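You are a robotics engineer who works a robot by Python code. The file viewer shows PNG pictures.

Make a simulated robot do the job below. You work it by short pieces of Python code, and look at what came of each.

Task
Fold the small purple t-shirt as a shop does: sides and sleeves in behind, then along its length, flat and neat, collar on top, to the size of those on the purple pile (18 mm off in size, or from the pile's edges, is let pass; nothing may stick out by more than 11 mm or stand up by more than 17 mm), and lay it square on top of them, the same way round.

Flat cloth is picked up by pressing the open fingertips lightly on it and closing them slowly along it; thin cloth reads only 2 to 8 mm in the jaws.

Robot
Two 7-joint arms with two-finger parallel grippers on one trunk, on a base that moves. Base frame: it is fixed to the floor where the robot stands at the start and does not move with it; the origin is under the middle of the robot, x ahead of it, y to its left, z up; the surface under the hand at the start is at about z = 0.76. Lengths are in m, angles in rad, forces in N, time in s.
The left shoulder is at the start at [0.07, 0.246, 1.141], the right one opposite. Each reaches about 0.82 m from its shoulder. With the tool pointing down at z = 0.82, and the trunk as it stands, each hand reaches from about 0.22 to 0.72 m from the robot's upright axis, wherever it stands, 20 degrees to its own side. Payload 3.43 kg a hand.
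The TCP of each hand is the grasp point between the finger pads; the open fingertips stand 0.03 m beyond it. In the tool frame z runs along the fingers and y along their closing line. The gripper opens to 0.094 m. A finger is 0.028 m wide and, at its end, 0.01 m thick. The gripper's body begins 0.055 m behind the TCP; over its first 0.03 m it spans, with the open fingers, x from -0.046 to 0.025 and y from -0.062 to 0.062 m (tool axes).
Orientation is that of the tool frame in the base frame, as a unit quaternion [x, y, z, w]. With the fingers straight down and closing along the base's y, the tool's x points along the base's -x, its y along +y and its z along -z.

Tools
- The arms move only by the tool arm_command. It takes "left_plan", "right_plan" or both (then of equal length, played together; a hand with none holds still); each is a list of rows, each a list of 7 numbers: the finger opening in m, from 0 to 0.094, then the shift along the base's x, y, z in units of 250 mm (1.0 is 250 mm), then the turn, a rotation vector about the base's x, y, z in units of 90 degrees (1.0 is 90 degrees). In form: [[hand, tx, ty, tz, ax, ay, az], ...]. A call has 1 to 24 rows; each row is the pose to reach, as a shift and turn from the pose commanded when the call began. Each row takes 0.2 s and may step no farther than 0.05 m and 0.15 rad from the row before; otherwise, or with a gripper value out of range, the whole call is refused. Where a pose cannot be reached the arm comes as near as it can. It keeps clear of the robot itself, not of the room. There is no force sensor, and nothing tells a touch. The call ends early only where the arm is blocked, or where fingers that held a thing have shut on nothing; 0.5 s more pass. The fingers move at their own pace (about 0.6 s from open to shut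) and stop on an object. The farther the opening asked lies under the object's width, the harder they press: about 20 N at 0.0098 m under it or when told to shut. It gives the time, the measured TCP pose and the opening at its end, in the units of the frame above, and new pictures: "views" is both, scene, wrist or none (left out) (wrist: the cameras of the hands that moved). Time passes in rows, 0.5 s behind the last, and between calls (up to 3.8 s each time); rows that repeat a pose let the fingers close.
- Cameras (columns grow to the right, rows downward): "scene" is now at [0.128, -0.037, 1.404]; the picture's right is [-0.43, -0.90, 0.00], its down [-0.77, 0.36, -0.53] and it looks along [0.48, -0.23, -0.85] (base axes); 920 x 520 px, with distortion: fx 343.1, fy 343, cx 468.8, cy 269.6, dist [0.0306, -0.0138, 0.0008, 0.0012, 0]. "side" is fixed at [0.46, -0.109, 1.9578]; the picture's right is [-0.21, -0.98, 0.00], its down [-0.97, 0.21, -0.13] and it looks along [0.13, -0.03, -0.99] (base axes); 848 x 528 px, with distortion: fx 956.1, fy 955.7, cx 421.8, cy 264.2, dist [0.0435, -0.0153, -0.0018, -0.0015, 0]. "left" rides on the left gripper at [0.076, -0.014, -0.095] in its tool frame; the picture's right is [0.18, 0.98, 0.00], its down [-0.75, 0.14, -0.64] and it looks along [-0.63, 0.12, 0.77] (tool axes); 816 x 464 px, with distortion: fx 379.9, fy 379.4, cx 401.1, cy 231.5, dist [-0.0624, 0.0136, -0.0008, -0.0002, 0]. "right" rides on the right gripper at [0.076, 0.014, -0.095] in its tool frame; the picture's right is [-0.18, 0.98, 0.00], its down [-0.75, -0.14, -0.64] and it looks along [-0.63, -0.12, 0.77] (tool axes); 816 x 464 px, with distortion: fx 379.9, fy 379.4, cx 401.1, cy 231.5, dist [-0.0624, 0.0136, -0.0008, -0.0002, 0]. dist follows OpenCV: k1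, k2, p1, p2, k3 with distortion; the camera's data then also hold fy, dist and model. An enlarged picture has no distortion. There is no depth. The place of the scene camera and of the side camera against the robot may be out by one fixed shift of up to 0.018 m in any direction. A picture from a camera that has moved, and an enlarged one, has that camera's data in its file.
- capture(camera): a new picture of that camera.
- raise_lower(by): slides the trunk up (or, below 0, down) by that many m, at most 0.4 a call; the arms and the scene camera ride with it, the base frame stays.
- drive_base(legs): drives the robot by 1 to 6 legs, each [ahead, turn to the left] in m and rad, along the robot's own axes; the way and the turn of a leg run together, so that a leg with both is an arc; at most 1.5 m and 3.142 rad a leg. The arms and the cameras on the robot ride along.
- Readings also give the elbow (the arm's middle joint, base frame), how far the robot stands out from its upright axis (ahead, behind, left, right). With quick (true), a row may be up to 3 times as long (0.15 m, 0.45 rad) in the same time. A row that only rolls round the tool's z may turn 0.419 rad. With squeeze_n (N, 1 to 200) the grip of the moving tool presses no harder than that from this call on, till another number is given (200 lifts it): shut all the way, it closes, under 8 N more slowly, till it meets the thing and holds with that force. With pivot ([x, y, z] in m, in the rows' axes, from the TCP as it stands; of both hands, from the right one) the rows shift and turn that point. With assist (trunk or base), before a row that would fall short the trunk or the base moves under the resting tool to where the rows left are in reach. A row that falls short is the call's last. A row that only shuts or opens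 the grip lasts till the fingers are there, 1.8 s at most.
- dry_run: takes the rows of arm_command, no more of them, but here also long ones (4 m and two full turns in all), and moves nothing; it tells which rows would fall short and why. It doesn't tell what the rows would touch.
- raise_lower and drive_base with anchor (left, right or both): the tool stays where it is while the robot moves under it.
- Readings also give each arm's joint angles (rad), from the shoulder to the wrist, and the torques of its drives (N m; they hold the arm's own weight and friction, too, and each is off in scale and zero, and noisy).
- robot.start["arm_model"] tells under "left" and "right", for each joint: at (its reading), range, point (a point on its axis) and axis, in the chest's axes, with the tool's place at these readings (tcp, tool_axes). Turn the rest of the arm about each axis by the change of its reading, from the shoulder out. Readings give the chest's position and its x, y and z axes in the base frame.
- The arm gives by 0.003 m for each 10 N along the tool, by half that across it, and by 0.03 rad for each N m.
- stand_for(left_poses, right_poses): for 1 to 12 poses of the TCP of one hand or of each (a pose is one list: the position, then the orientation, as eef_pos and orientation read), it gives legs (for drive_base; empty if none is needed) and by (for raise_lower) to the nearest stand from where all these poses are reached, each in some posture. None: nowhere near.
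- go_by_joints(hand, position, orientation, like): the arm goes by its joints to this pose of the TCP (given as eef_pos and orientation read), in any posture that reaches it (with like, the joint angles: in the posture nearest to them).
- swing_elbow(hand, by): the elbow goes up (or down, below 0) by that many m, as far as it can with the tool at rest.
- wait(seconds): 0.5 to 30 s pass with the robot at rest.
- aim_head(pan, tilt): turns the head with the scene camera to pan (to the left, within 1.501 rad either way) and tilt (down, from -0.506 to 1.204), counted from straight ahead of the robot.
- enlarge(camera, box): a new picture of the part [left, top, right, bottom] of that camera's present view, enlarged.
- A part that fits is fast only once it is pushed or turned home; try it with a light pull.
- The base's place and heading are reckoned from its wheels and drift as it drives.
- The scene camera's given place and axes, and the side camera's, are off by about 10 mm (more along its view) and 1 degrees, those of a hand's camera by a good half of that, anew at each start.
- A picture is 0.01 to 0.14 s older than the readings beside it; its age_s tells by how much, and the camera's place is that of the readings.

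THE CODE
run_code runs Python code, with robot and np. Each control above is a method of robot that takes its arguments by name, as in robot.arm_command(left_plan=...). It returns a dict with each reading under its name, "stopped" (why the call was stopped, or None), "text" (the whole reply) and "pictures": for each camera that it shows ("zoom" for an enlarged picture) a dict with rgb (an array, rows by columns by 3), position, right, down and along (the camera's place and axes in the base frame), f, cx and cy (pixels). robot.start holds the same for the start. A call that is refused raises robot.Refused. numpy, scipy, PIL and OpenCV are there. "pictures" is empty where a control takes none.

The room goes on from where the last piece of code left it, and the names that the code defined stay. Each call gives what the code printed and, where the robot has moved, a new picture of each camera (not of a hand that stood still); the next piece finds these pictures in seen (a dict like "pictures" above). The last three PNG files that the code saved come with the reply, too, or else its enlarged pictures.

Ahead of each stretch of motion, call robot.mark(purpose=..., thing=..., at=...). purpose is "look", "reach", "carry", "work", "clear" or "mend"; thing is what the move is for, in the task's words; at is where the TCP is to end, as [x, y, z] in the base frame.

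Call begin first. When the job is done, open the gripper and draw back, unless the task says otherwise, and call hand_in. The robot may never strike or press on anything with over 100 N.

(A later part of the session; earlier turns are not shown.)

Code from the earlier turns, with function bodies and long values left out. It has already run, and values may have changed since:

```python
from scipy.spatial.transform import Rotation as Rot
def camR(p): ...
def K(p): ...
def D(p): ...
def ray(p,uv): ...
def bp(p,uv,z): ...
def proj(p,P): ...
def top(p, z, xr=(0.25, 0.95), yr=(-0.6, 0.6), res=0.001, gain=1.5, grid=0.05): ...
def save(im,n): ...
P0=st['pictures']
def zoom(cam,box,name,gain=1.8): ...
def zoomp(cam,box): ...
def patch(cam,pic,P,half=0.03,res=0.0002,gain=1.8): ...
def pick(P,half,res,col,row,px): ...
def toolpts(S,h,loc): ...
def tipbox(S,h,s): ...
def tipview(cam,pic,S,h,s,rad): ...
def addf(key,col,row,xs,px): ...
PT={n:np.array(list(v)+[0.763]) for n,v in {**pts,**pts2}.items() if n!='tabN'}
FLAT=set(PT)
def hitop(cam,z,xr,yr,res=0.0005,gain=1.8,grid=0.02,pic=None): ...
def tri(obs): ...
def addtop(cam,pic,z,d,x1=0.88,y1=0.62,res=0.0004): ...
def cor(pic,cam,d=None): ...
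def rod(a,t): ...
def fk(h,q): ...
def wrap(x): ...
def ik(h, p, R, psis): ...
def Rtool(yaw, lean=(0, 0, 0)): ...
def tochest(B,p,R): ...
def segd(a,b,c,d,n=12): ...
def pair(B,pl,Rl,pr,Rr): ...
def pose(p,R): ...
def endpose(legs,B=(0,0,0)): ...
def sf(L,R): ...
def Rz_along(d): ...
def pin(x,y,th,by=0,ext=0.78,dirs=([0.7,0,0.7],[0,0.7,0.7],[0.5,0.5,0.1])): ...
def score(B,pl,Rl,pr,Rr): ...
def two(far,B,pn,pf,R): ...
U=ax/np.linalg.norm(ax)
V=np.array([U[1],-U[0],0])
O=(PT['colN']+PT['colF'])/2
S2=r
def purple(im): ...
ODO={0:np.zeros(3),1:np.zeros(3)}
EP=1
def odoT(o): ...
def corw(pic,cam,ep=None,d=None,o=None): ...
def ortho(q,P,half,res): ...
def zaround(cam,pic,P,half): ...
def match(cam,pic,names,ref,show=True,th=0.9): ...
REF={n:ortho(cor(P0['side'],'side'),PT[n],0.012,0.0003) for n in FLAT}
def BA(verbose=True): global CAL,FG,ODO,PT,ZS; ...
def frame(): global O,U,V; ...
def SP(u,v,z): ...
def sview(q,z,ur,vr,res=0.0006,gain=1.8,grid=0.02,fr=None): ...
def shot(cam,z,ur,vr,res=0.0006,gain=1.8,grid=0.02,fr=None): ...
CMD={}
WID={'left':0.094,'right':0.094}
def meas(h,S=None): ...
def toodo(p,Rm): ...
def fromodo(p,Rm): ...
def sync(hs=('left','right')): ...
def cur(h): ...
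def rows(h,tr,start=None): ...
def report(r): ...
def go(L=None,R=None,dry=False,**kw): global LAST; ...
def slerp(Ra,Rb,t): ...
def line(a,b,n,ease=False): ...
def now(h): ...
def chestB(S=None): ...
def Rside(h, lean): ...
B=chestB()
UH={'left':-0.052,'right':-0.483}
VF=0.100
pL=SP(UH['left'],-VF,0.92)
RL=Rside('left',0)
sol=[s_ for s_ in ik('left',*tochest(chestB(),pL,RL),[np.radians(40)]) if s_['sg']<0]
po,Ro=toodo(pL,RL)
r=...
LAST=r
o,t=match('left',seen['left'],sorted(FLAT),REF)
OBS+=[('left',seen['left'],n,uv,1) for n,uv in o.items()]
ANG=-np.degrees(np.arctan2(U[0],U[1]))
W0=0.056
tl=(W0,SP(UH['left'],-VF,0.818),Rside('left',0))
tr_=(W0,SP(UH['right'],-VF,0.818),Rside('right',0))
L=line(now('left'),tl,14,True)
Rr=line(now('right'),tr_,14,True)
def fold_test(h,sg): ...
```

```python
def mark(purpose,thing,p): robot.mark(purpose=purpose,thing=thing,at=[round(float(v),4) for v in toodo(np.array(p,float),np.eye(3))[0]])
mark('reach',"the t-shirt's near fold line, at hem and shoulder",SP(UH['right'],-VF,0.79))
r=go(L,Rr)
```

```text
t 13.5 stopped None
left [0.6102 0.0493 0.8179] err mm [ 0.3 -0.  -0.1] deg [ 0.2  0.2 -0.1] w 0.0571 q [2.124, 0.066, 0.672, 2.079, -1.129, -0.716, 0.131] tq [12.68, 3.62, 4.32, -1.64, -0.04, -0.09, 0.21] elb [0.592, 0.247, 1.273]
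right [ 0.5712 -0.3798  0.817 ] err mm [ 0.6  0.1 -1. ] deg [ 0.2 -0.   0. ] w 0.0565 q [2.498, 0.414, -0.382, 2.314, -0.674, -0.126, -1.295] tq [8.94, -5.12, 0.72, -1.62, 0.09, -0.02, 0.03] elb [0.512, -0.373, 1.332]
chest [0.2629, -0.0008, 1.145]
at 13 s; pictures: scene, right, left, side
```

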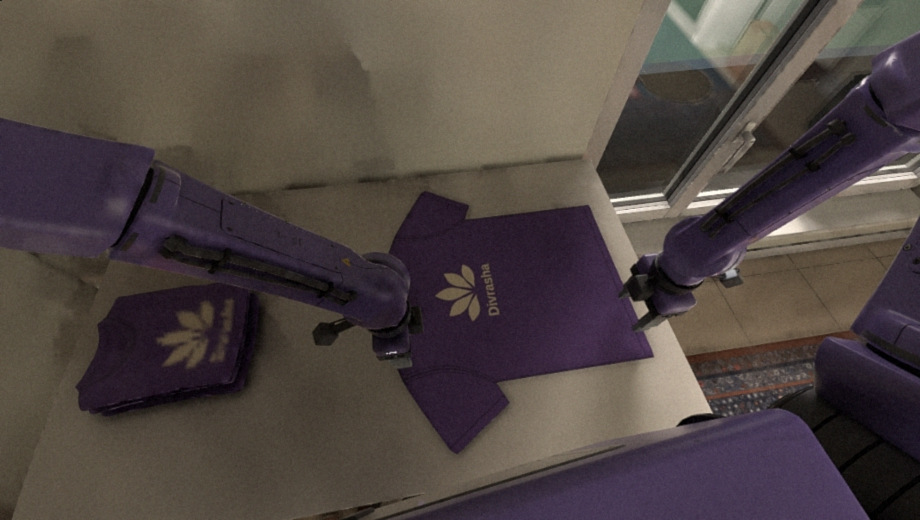

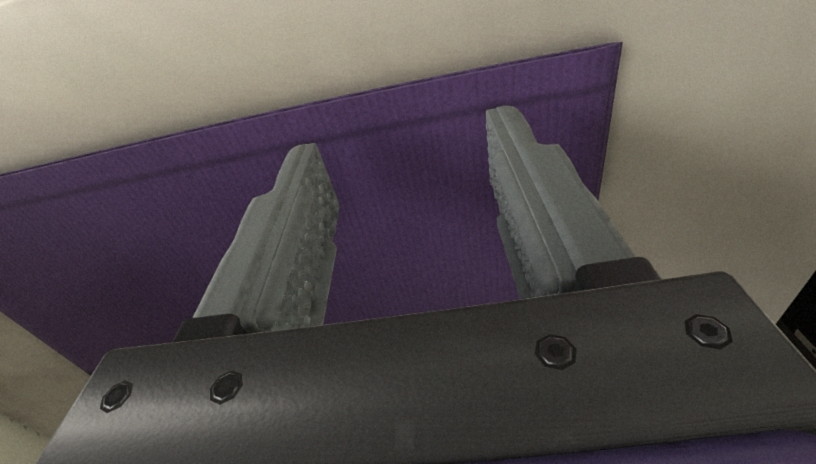

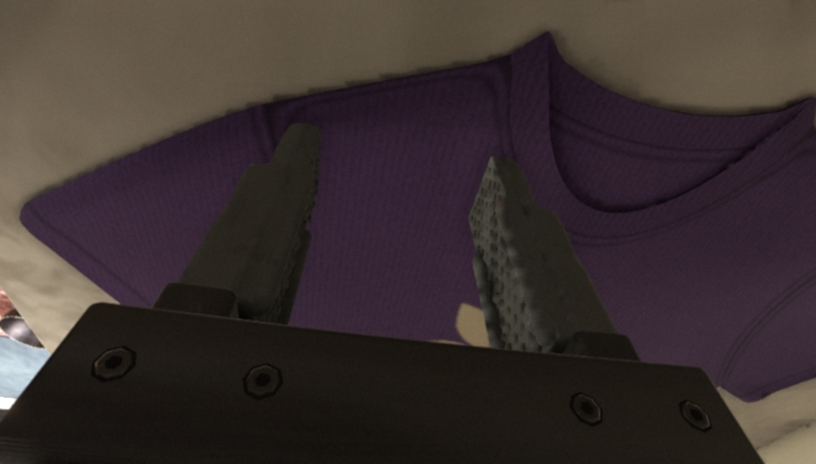

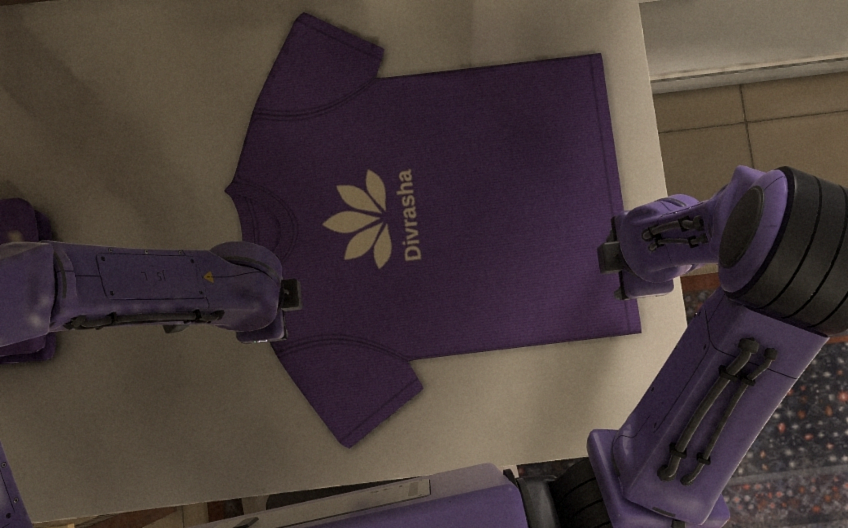

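```python
pl,pr=seen['left'],seen['right']
OBS+=[('left',pl,'colN',np.array([549.,30.5]),1),('left',pl,'colF',np.array([813.,97.5]),1),('left',pl,'tipN',np.array([20.5,213]),1),('right',pr,'hemN',np.array([622.,42.5]),1)]
for cam,pic,n,uv,e in OBS[-4:]: print(n,tri([(corw(pic,cam),uv),(cor(P0['side'],'side'),proj(cor(P0['side'],'side'),PT[n])[0])]),bp(corw(pic,cam),uv,ZS)-PT[n])
s=BA();frame();print()
print([ (o[2],(s.fun[2*i:2*i+2]*0.7).round(1)) for i,o in enumerate(OBS)][-12:])
zoom('right',[480,20,660,120],'z1.png',1.6);zoom('left',[440,10,620,110],'z2.png',2.5);
```

```text
colN (array([0.65723369, 0.09729498, 0.7604454 ]), [np.float64(0.0007), np.float64(0.0007)]) [[0.00085451 0.00103535 0.00042666]]
colF (array([0.77179761, 0.08703627, 0.7612803 ]), [np.float64(0.0), np.float64(0.0)]) [[-5.75448999e-04 -1.90850915e-05  6.32788661e-04]]
tipN (array([ 0.42154904, -0.00655327,  0.75758516]), [np.float64(0.0009), np.float64(0.0009)]) [[ 0.00363339  0.00518236 -0.00037306]]
hemN (array([ 0.48702327, -0.39085763,  0.76109226]), [np.float64(0.0009), np.float64(0.0009)]) [[ 0.00177875  0.00075272 -0.00016241]]
cost 56.2 234 zs 0.7613 0.0013 fg [0.0475 0.0296 0.0136] odo {0: array([0., 0., 0.]), 1: array([-0.0017,  0.0012, -0.0002])}
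side [-0.55  0.17  0.08] [-0.2 -2.5  0.4  2.5 -0.3  0.2]
scene [-0.1  -0.62  0.41] [-7.1  9.3  5.6 13.2  0.3 -5.2]
left [-0.57 -0.06  0.06] [-0.3 -0.  10.4 -0.5 -0.6 -0. ]
right [ 0.49  0.35 -0.73] [-0.8  2.  10.9  0.  -0.8 -0. ]
hemN [ 0.4868 -0.3914  0.7613]; hemF [ 0.8511 -0.4258  0.7615]; pitN [ 0.512  -0.0993  0.7604]; slvN [ 0.4758 -0.1114  0.7622]; colN [0.6569 0.0972 0.7608]; petal [ 0.7036 -0.0277  0.7619]; tipN [ 0.4225 -0.0075  0.7609]; colF [0.7718 0.0872 0.761 ]; pitF [ 0.8804 -0.1325  0.7602]; slvF [ 0.9146 -0.151   0.7622]; tipF [ 0.9845 -0.0596  0.762 ]; pD [0.6456 0.3286 0.8201]; pa [0.758  0.3227 0.819 ]; pcN [0.6617 0.5548 0.8111]; pcF [0.7703 0.5529 0.8064]; 
[('hemF', array([ 0.1, -0.2])), ('slvF', array([-0.3,  0.2])), ('colF', array([0.2, 1.6])), ('petal', array([0.8, 0.2])), ('pitN', array([-0.2,  0.7])), ('slvF', array([-2.4, -0.5])), ('tipF', array([ 0.6, -1.2])), ('tipN', array([ 0.9, -1.8])), ('colN', array([-0.7,  0.3])), ('colF', array([ 0.1, -0.4])), ('tipN', array([-0.4,  4.1])), ('hemN', array([ 0.4, -0.4]))]
at 13 s; pictures: z1.png, z2.png
```

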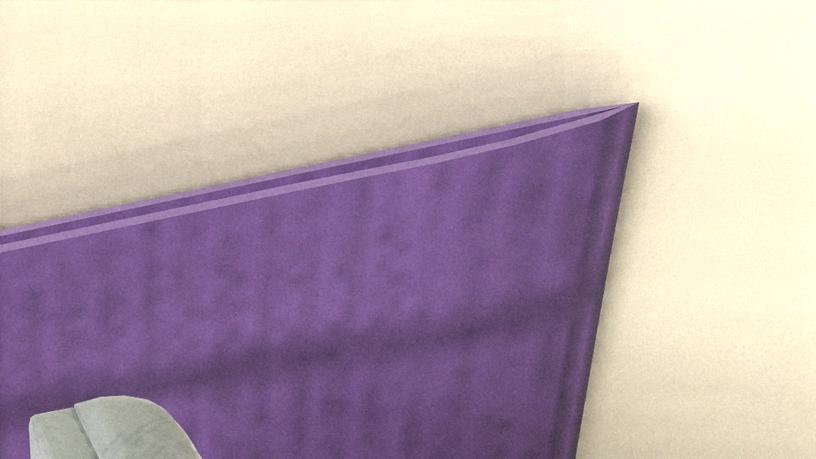

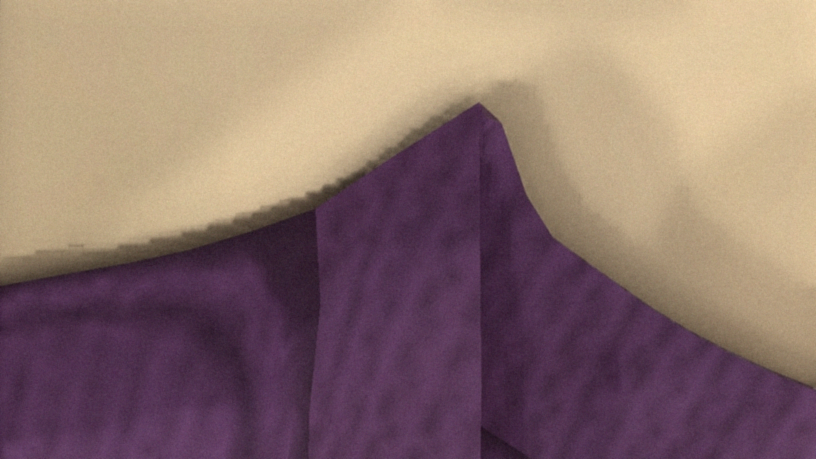

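```python
ANG=-np.degrees(np.arctan2(U[0],U[1]))
def jac(h,S):
    p,R,P,A=fk(h,S[h+'_joint angles']);return np.array([np.cross(A[i],p-P[i]) for i in range(7)])
def force(h,S,S0):
    J=jac(h,S)[:4];dt=(np.array(S[h+'_joint torques'])-S0[h+'_joint torques'])[:4]
    return (-np.linalg.lstsq(J,dt,rcond=None)[0]).round(1)
HOV=LAST
ZP=0.7895
def desc(h,v,zs): return [(W0,SP(UH[h],v,z),Rside(h,0)) for z in zs]
zs=[0.808,0.799,0.794,0.7915,ZP]
r=go(desc('left',-VF,zs),desc('right',-VF,zs))
for h in('left','right'): print(h,force(h,r,HOV))
```

```text
t 15.3 stopped None
left [0.6099 0.0502 0.7923] err mm [-0.2  0.7  2.8] deg [-0.2 -0.3 -0.1] w 0.0561 q [2.059, 0.026, 0.634, 2.042, -1.225, -0.663, 0.176] tq [10.74, 2.65, 2.62, -0.26, -0.12, -0.07, 0.23] elb [0.6, 0.236, 1.255]
right [ 0.5718 -0.3795  0.7922] err mm [0.6 0.3 2.7] deg [-0.2 -0.1 -0. ] w 0.0565 q [2.372, 0.394, -0.349, 2.267, -0.686, -0.042, -1.293] tq [7.03, -3.17, 0.38, -0.27, 0.08, 0.05, 0.0] elb [0.536, -0.367, 1.31]
chest [0.2615, 0.0002, 1.1451]
left [ 1.8 -1.9  5.2]
right [ 1.9 -0.9  6.9]
at 15 s; pictures: scene, right, left, side
```

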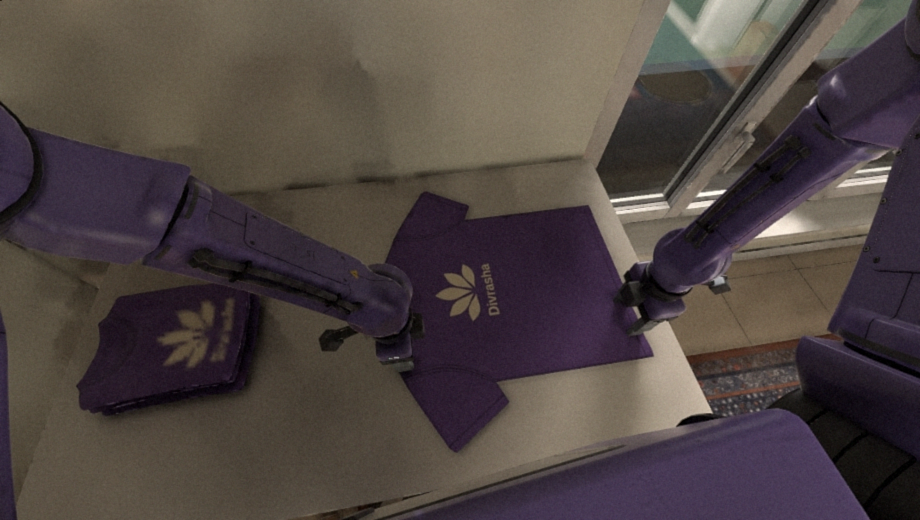

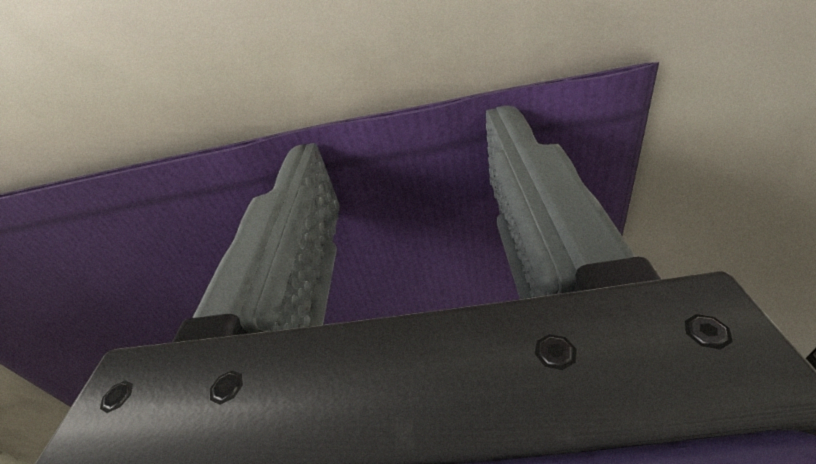

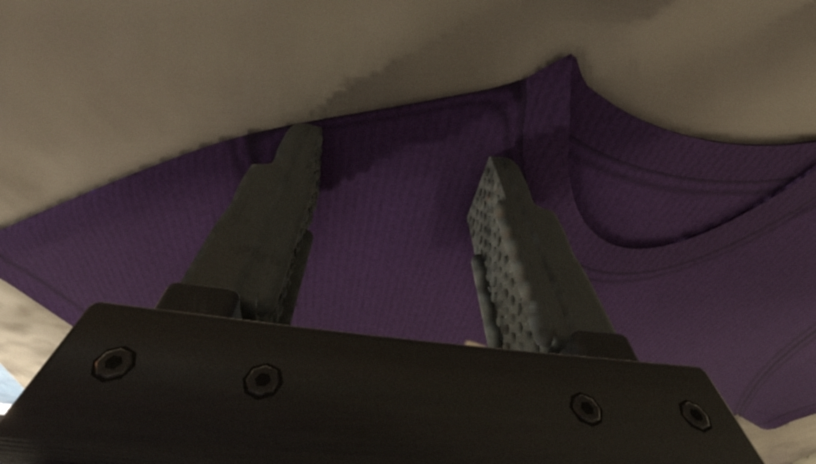

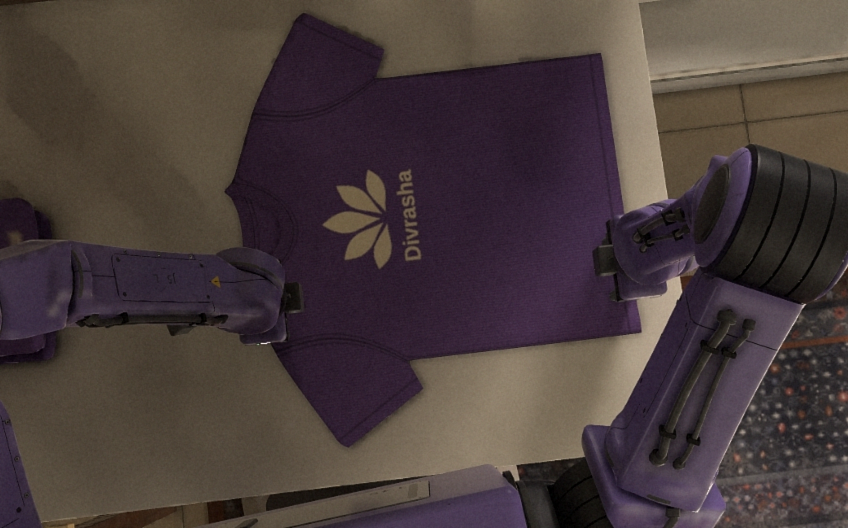

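```python
def pinch(h,sg,vf,z,w0=W0,wend=0.005):
    ws=[w0,0.050,0.044,0.038,0.032,0.026,0.020,0.014,0.007,0.0,0.0]
    out=[]
    for i,w in enumerate(ws):
        wn=max(ws[min(i+1,len(ws)-1)],wend)
        out.append((w,SP(UH[h],sg*(vf-(w0-wn)/2),z),Rside(h,0)))
    return out
mark('work',"pinch the t-shirt's near fold line",SP(UH['right'],-VF+0.0255,ZP))
r=go(pinch('left',-1,VF,ZP),pinch('right',-1,VF,ZP))
for h in('left','right'): print(h,force(h,r,HOV))
zoom('right',[280,40,560,200],'z1.png',1.8);zoom('left',[270,50,550,210],'z2.png',2.5);
```

```text
t 22.4 stopped None
left [0.6343 0.0477 0.7924] err mm [-1.2  0.5  2.9] deg [-0.2  0.2 -0.1] w 0.0044 q [2.021, 0.059, 0.648, 1.955, -1.133, -0.716, 0.058] tq [12.22, 2.9, 3.41, -2.04, -0.29, -0.07, 0.27] elb [0.604, 0.246, 1.245]
right [ 0.5953 -0.3813  0.7923] err mm [-1.3  0.8  2.8] deg [-0.2  0.3  0.1] w 0.0089 q [2.365, 0.422, -0.304, 2.19, -0.656, -0.138, -1.269] tq [9.04, -3.42, 0.54, -2.39, -0.02, 0.41, -0.04] elb [0.536, -0.373, 1.306]
chest [0.2609, 0.0003, 1.1451]
left [-1.4  0.3  4. ]
right [-1.9  0.7  4.3]
at 23 s; pictures: scene, right, left, side, z1.png, z2.png
```

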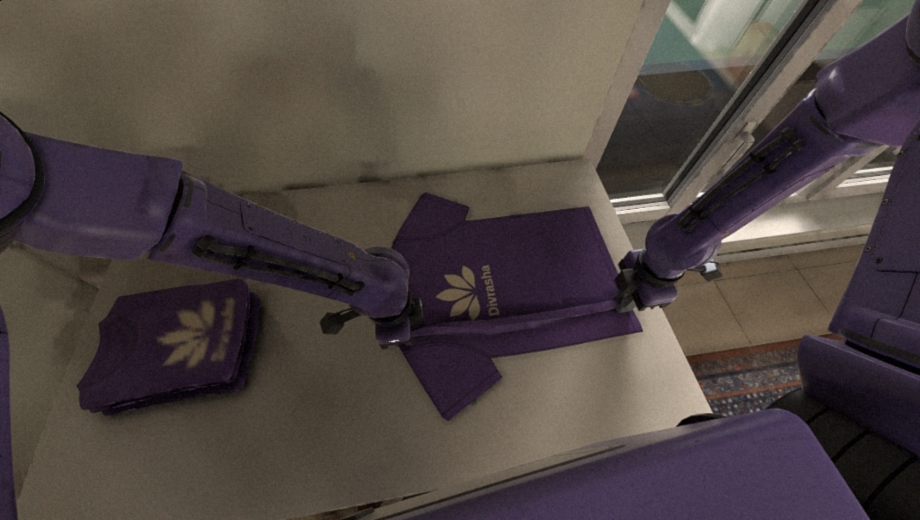

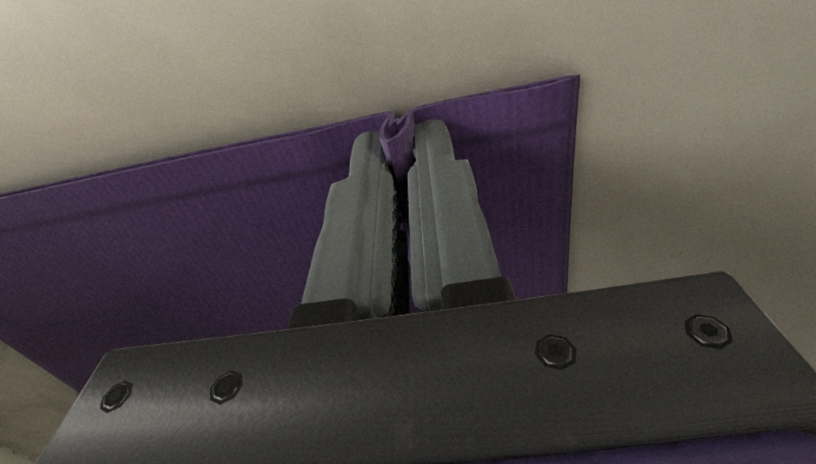

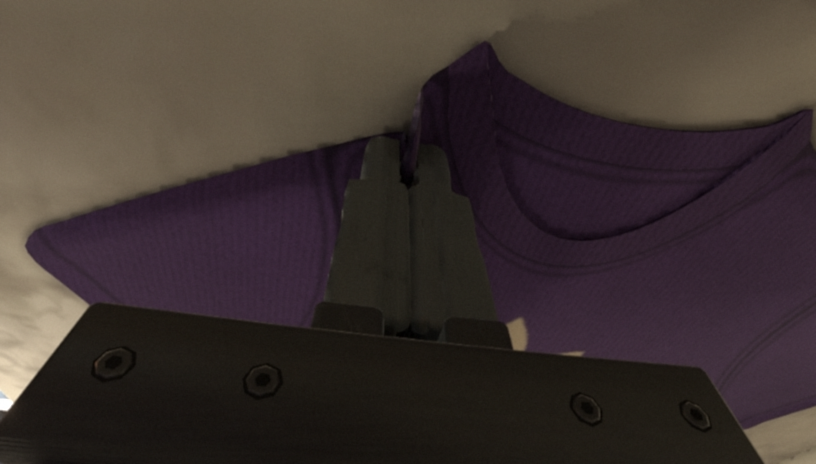

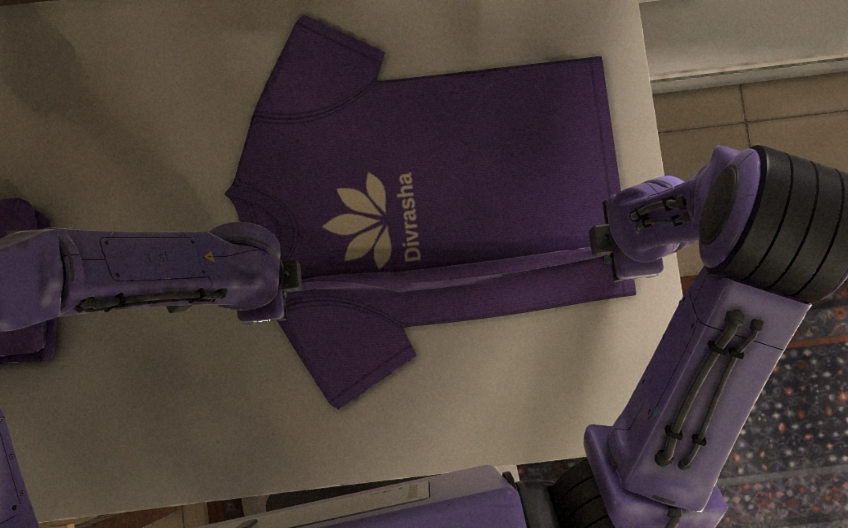

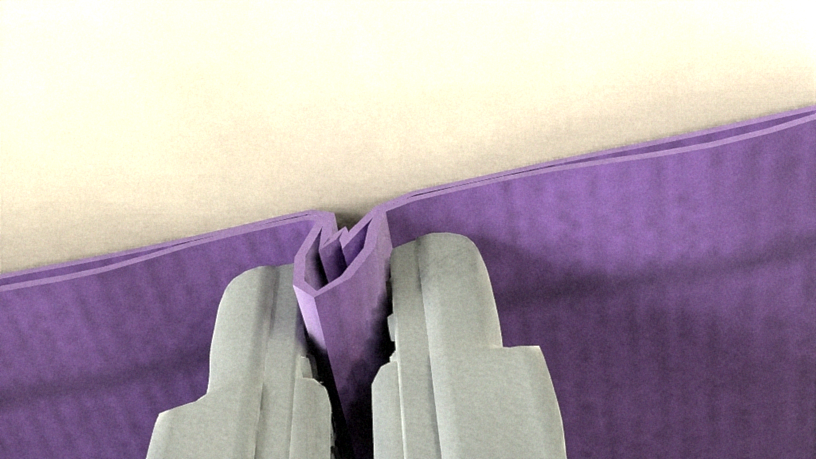

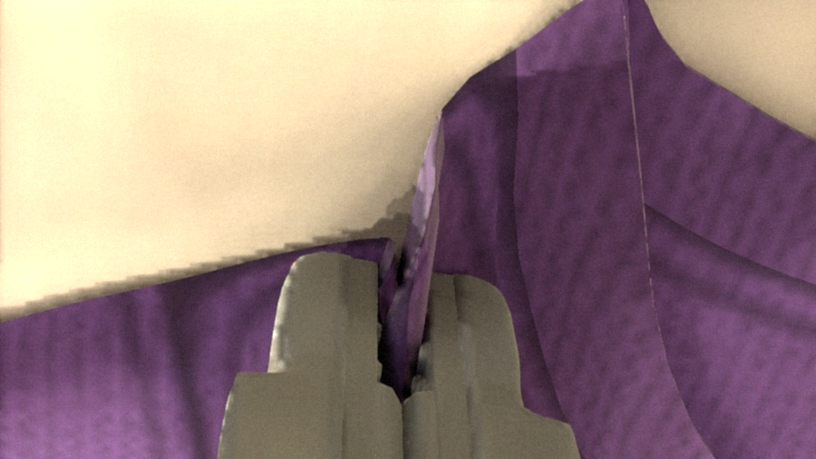

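```python
ZT=0.759
def tip(h,v,ht,lean=0,w=0.0,du=0.0):
    R=Rside(h,lean);return (w,SP(UH[h]+(du if h=='left' else -du),v,ZT+ht)-0.0296*R[:,2],R)
V0=-0.0745
def liftpath(h,sg,v0,inw,H,n=12):
    out=[]
    for i in range(1,n+1):
        t=i/n;t=0.4*t+0.6*(3*t*t-2*t**3)
        out.append(tip(h,v0-sg*inw*t**1.15,0.004+(H-0.004)*t,0,0.0,0.001*min(1,3*t)))
    return out
mark('work',"fold the t-shirt's near side and sleeve in behind",tip('right',V0+0.16,0.175)[1])
r=go(liftpath('left',-1,V0,0.16,0.175),liftpath('right',-1,V0,0.16,0.175))
```

```text
t 25.5 stopped None
left [0.7943 0.0335 0.9639] err mm [-0.6 -0.2  0.3] deg [ 0.2 -0.2 -0. ] w 0.0043 q [2.089, 0.169, 0.901, 1.436, -0.548, -1.363, -0.328] tq [16.42, 3.39, 6.01, -4.5, -0.24, -0.06, 0.28] elb [0.593, 0.272, 1.268]
right [ 0.7562 -0.3977  0.9629] err mm [ 0.4 -0.2 -0.7] deg [ 0.2  0.1 -0. ] w 0.0048 q [2.615, 0.501, -0.08, 1.728, -0.232, -1.016, -1.206] tq [12.33, -5.86, 3.14, -5.56, -0.15, -0.03, -0.04] elb [0.486, -0.388, 1.345]
chest [0.2628, -0.0007, 1.1459]
at 26 s; pictures: scene, right, left, side
```

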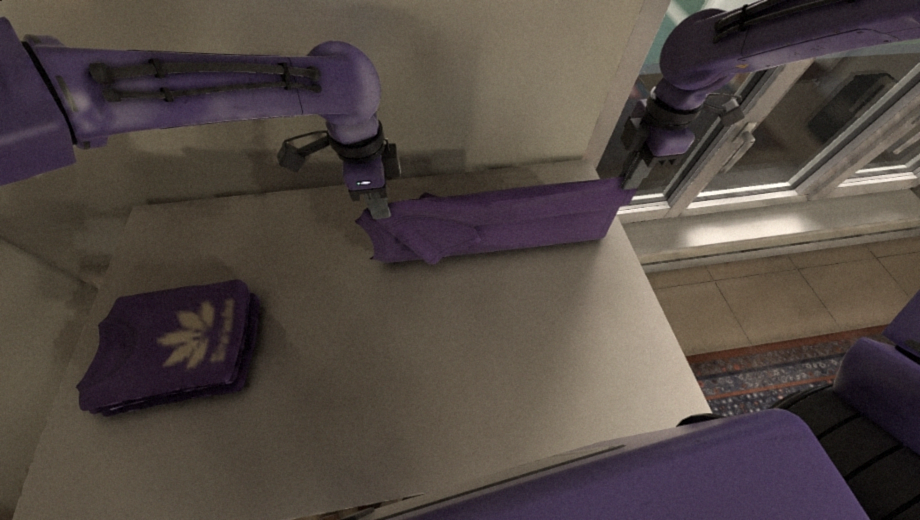

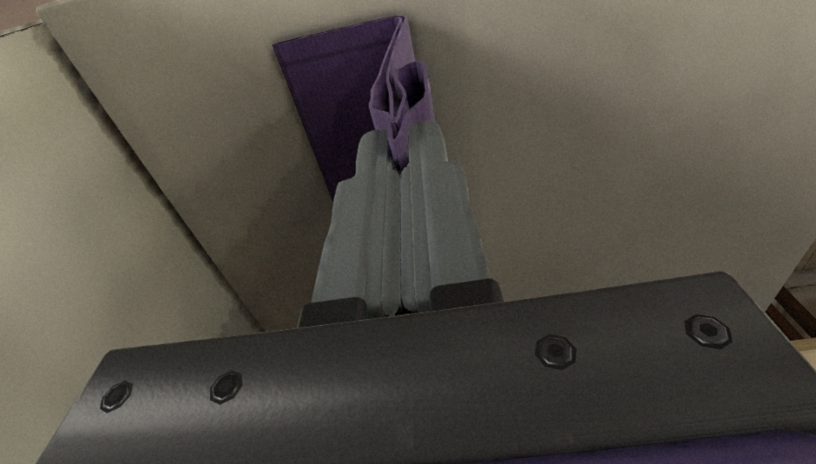

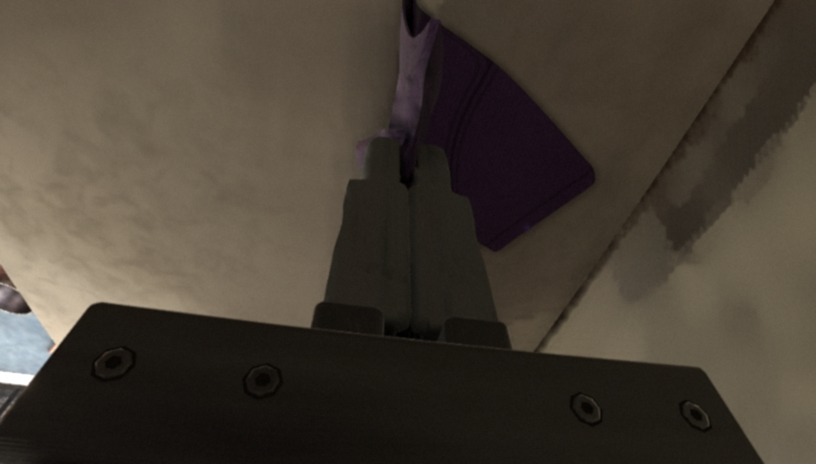

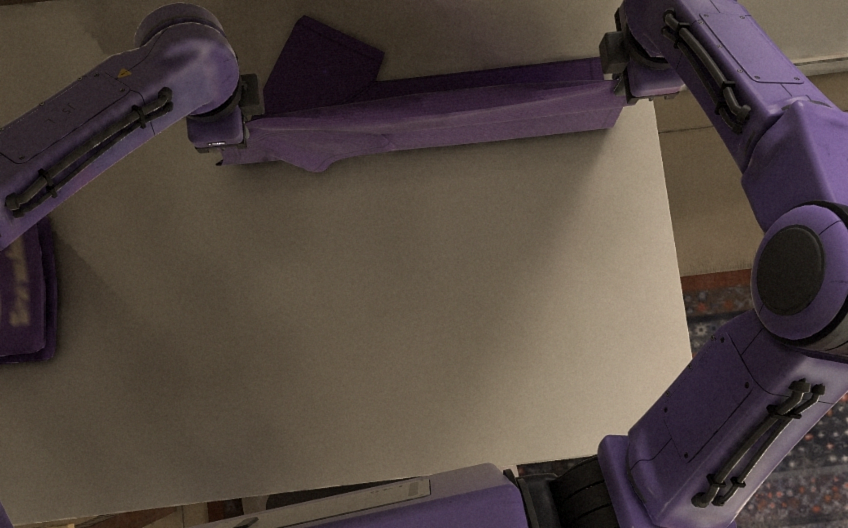

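```python
za=zoom('right',[300,0,520,170],'z1.png',2.0);zb=zoom('scene',[340,180,520,280],'z2.png',2.2);zc=zoom('side',[200,90,420,200],'z3.png',2.2)
```

```text
at 26 s; pictures: z1.png, z2.png, z3.png
```

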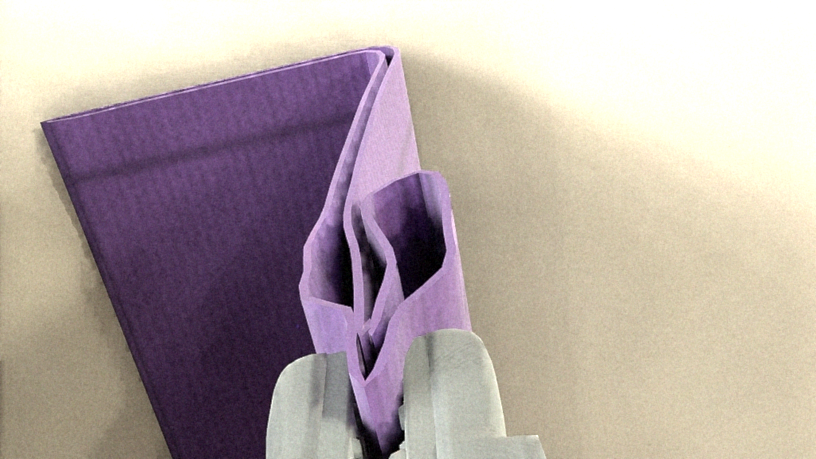

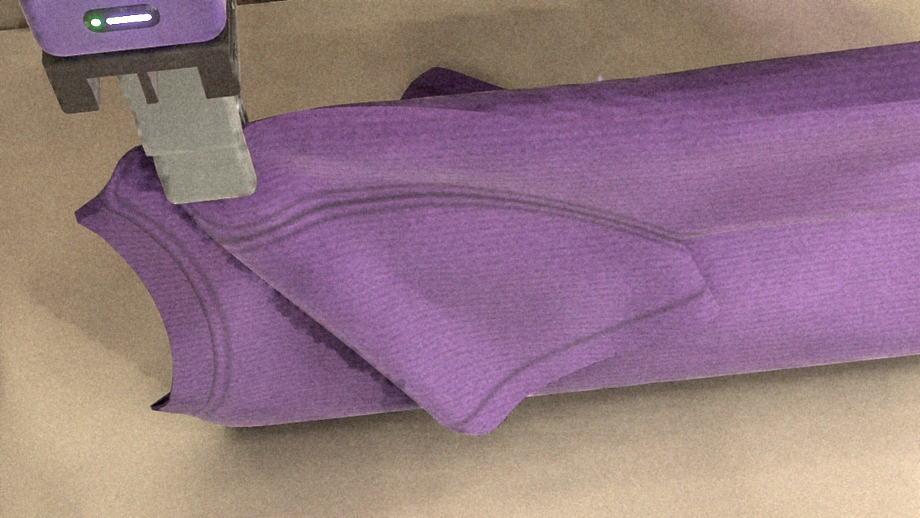

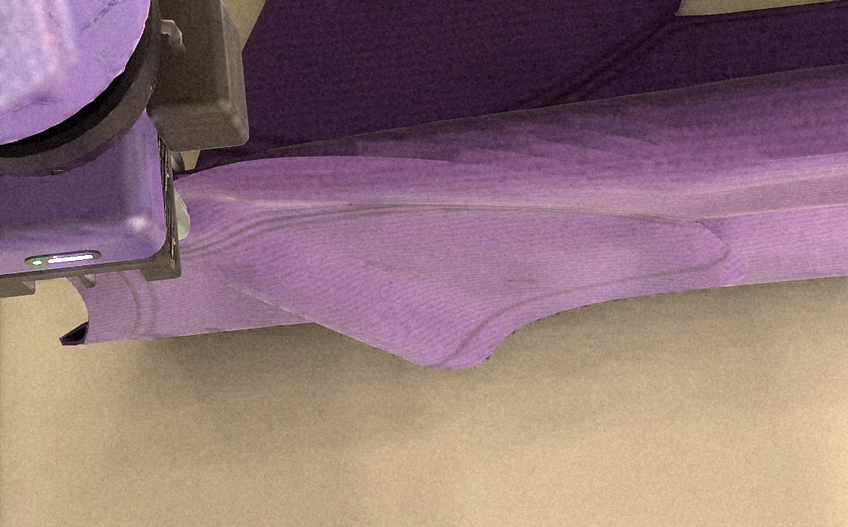

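```python
def uvz(P): P=np.array(P).reshape(-1,3);return np.c_[(P-O)@U,(P-O)@V,P[:,2]-ZT].round(4)
def T2(za,ca,a,zb,cb,b):
    X,e=tri([(corw(za,ca),a),(corw(zb,cb),b)]);return uvz(X)[0],e
print('tip',T2(zb,'scene',(478,434),zc,'side',(458,369)))
print('colF',T2(zb,'scene',(152,407),zc,'side',(60,343)))
print('cuff',T2(zb,'scene',(718,315),zc,'side',(745,275)))
print('pit',T2(zb,'scene',(683,242),zc,'side',(695,220)))
print('bulge',T2(zb,'scene',(800,365),zc,'side',(800,281)))
print('hem far',uvz(bp(corw(za,'right'),(41,123),0.761)),'bulge hem',uvz(bp(corw(za,'right'),(399,48),0.77)))
print('hands',uvz(meas('left')[0]),uvz(meas('right')[0]))
for n,px in(('seam',(420,172)),('a',(443,178))):
    d=ray(corw(za,'right'),px)[0];o=corw(za,'right')['position'];t=(-0.5015-(o-O)@U)/(d@U);print(n,uvz(o+t*d))
```

```text
tip (array([-0.1247,  0.063 ,  0.0231]), [np.float64(0.0), np.float64(0.0)])
colF (array([-0.0012,  0.0809,  0.0447]), [np.float64(0.0003), np.float64(0.0003)])
cuff (array([-0.2209,  0.0689,  0.0773]), [np.float64(0.0001), np.float64(0.0001)])
pit (array([-0.208 ,  0.0779,  0.1138]), [np.float64(0.0), np.float64(0.0)])
bulge (array([-0.2466,  0.0695,  0.042 ]), [np.float64(0.0095), np.float64(0.0095)])
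hem far [[-0.5001  0.1777  0.002 ]] bulge hem [[-0.5     0.0797  0.011 ]]
hands [[-0.0512  0.0849  0.2049]] [[-0.4842  0.0859  0.2039]]
seam [[-0.5015  0.0779  0.1173]]
a [[-0.5015  0.0743  0.1229]]
at 26 s; pictures: none, as the robot has not moved
```

```python
pathA=[(0.083,0.162,-1),(0.076,0.151,-3),(0.062,0.146,-6),(0.046,0.139,-9),(0.030,0.128,-12),(0.015,0.114,-15),(0.0,0.099,-18),(-0.014,0.085,-21),(-0.027,0.072,-23),(-0.037,0.063,-25)]
pathB=[(-0.050,0.055,-25),(-0.064,0.049,-25),(-0.078,0.041,-25),(-0.090,0.030,-25),(-0.098,0.020,-25),(-0.102,0.012,-25)]
def mk(h,path,w=0.0): return [tip(h,v,ht,ln,w,0.001) for v,ht,ln in path]
d=go(mk('left',pathA+pathB),mk('right',pathA+pathB),dry=True)
if 'every row' in d['text']:
    mark('work',"fold the t-shirt's near side and sleeve in behind",mk('right',pathB)[-1][1])
    r=go(mk('left',pathA),mk('right',pathA))
    za=zoom('right',[260,0,540,180],'z1.png',2.0);zb=zoom('left',[300,0,700,260],'z2.png',2.8)
```

```text
dry: every row is in reach
t 28.8 stopped None
left [0.6602 0.0463 0.8487] err mm [-0.3  0.4 -0.1] deg [ 0.   0.1 -0.1] w 0.0043 q [2.295, -0.075, 0.621, 2.196, -1.84, -0.696, 0.888] tq [11.39, 5.41, 2.57, -1.85, -0.23, -0.54, 0.23] elb [0.564, 0.207, 1.314]
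right [ 0.6217 -0.3855  0.8479] err mm [ 0.3 -0.2 -0.9] deg [-0.2  0.1  0.1] w 0.0048 q [2.501, 0.257, -0.463, 2.421, -0.752, 0.51, -1.484] tq [9.42, -3.63, -0.93, -1.81, 0.07, 0.39, -0.07] elb [0.52, -0.333, 1.347]
chest [0.2629, -0.0006, 1.146]
at 29 s; pictures: scene, right, left, side, z1.png, z2.png
```

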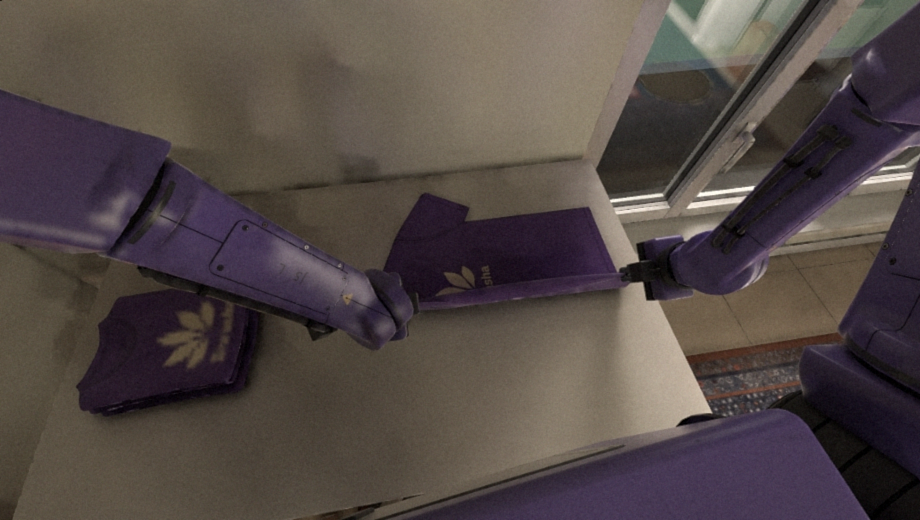

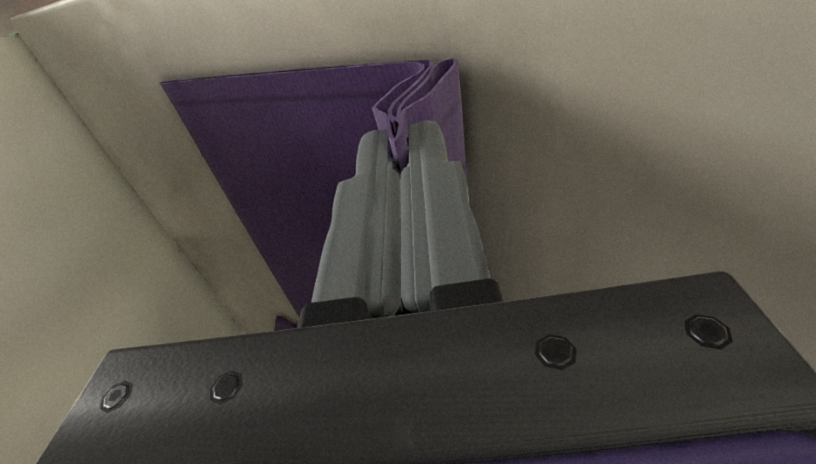

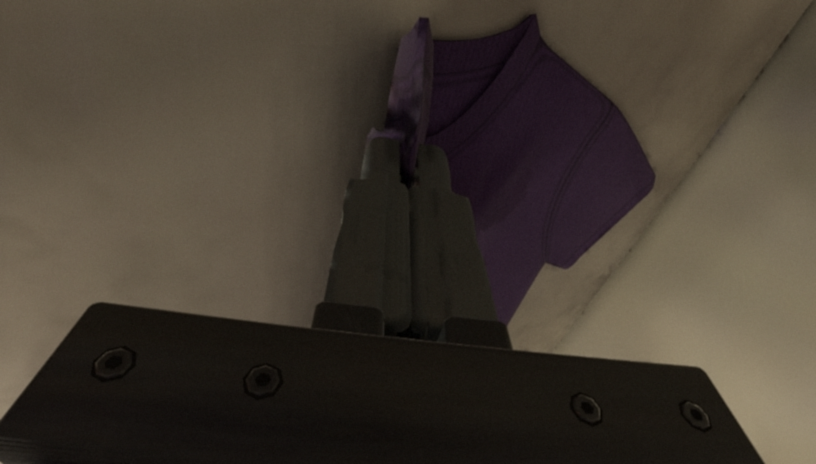

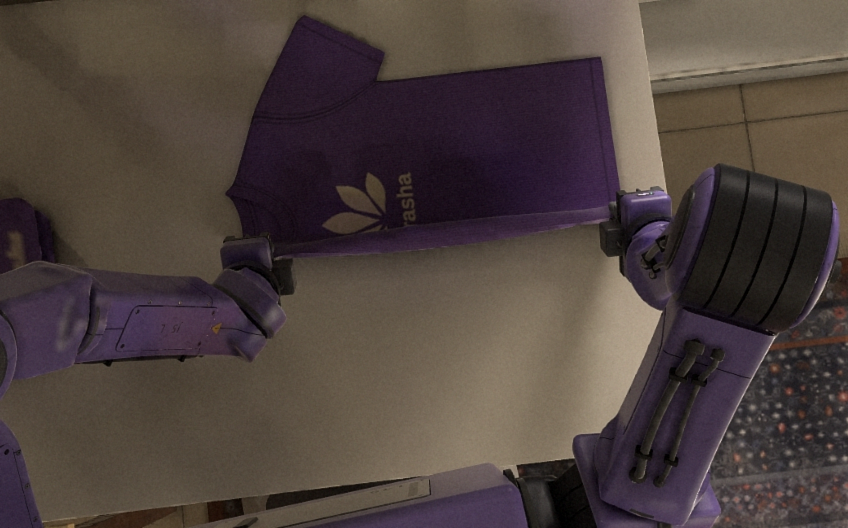

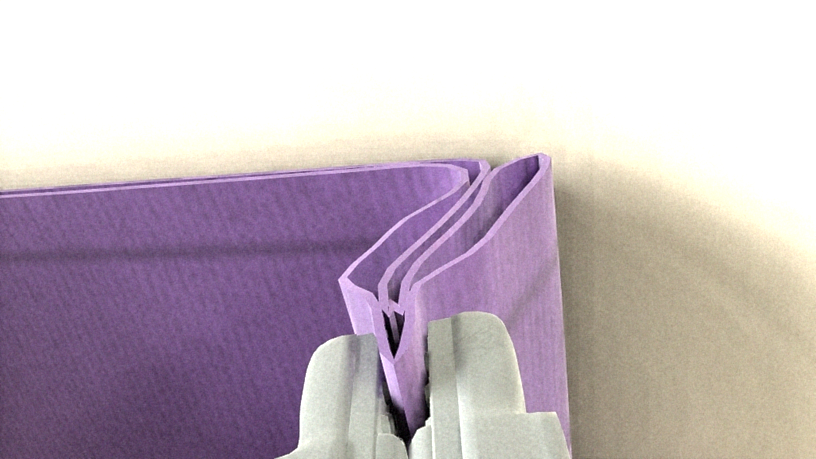

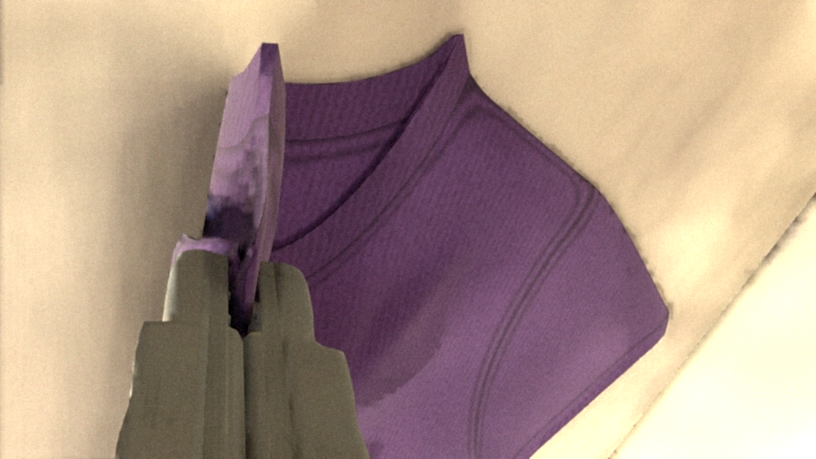

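```python
def onU(z,cam,px,u):
    q=corw(z,cam);d=ray(q,px)[0];o=q['position'];t=(u-(o-O)@U)/(d@U);return uvz(o+t*d)[0]
print('side edge',onU(za,'right',(545,155),-0.5005),'bulge',onU(za,'right',(488,165),-0.5005))
r=go(mk('left',pathB),mk('right',pathB))
za=zoom('right',[100,0,560,260],'z1.png',1.8);zb=zoom('left',[300,0,700,260],'z2.png',2.8)
save(shot('side',0.763,(-0.54,0.04),(-0.2,0.3),0.0006,2.2),'s1.png')
```

```text
side edge [-0.5005 -0.0363  0.0015] bulge [-0.5005 -0.0268  0.0047]
t 30.6 stopped None
left [0.5953 0.0522 0.7978] err mm [-0.4  0.4 -0. ] deg [-0.  -0.  -0.1] w 0.0043 q [2.115, -0.148, 0.621, 2.283, -2.049, -0.922, 1.274] tq [10.5, 3.92, 2.72, -0.23, -0.21, -0.53, 0.26] elb [0.588, 0.186, 1.267]
right [ 0.5567 -0.3793  0.7968] err mm [ 0.1  0.2 -1. ] deg [-0.2 -0.   0.1] w 0.0048 q [2.25, 0.333, -0.478, 2.484, -0.754, 0.876, -1.752] tq [8.08, -2.7, -1.25, 1.1, 0.13, 0.21, -0.06] elb [0.559, -0.354, 1.289]
chest [0.2627, -0.0006, 1.1457]
at 31 s; pictures: scene, right, left, side, z1.png, z2.png, s1.png
```

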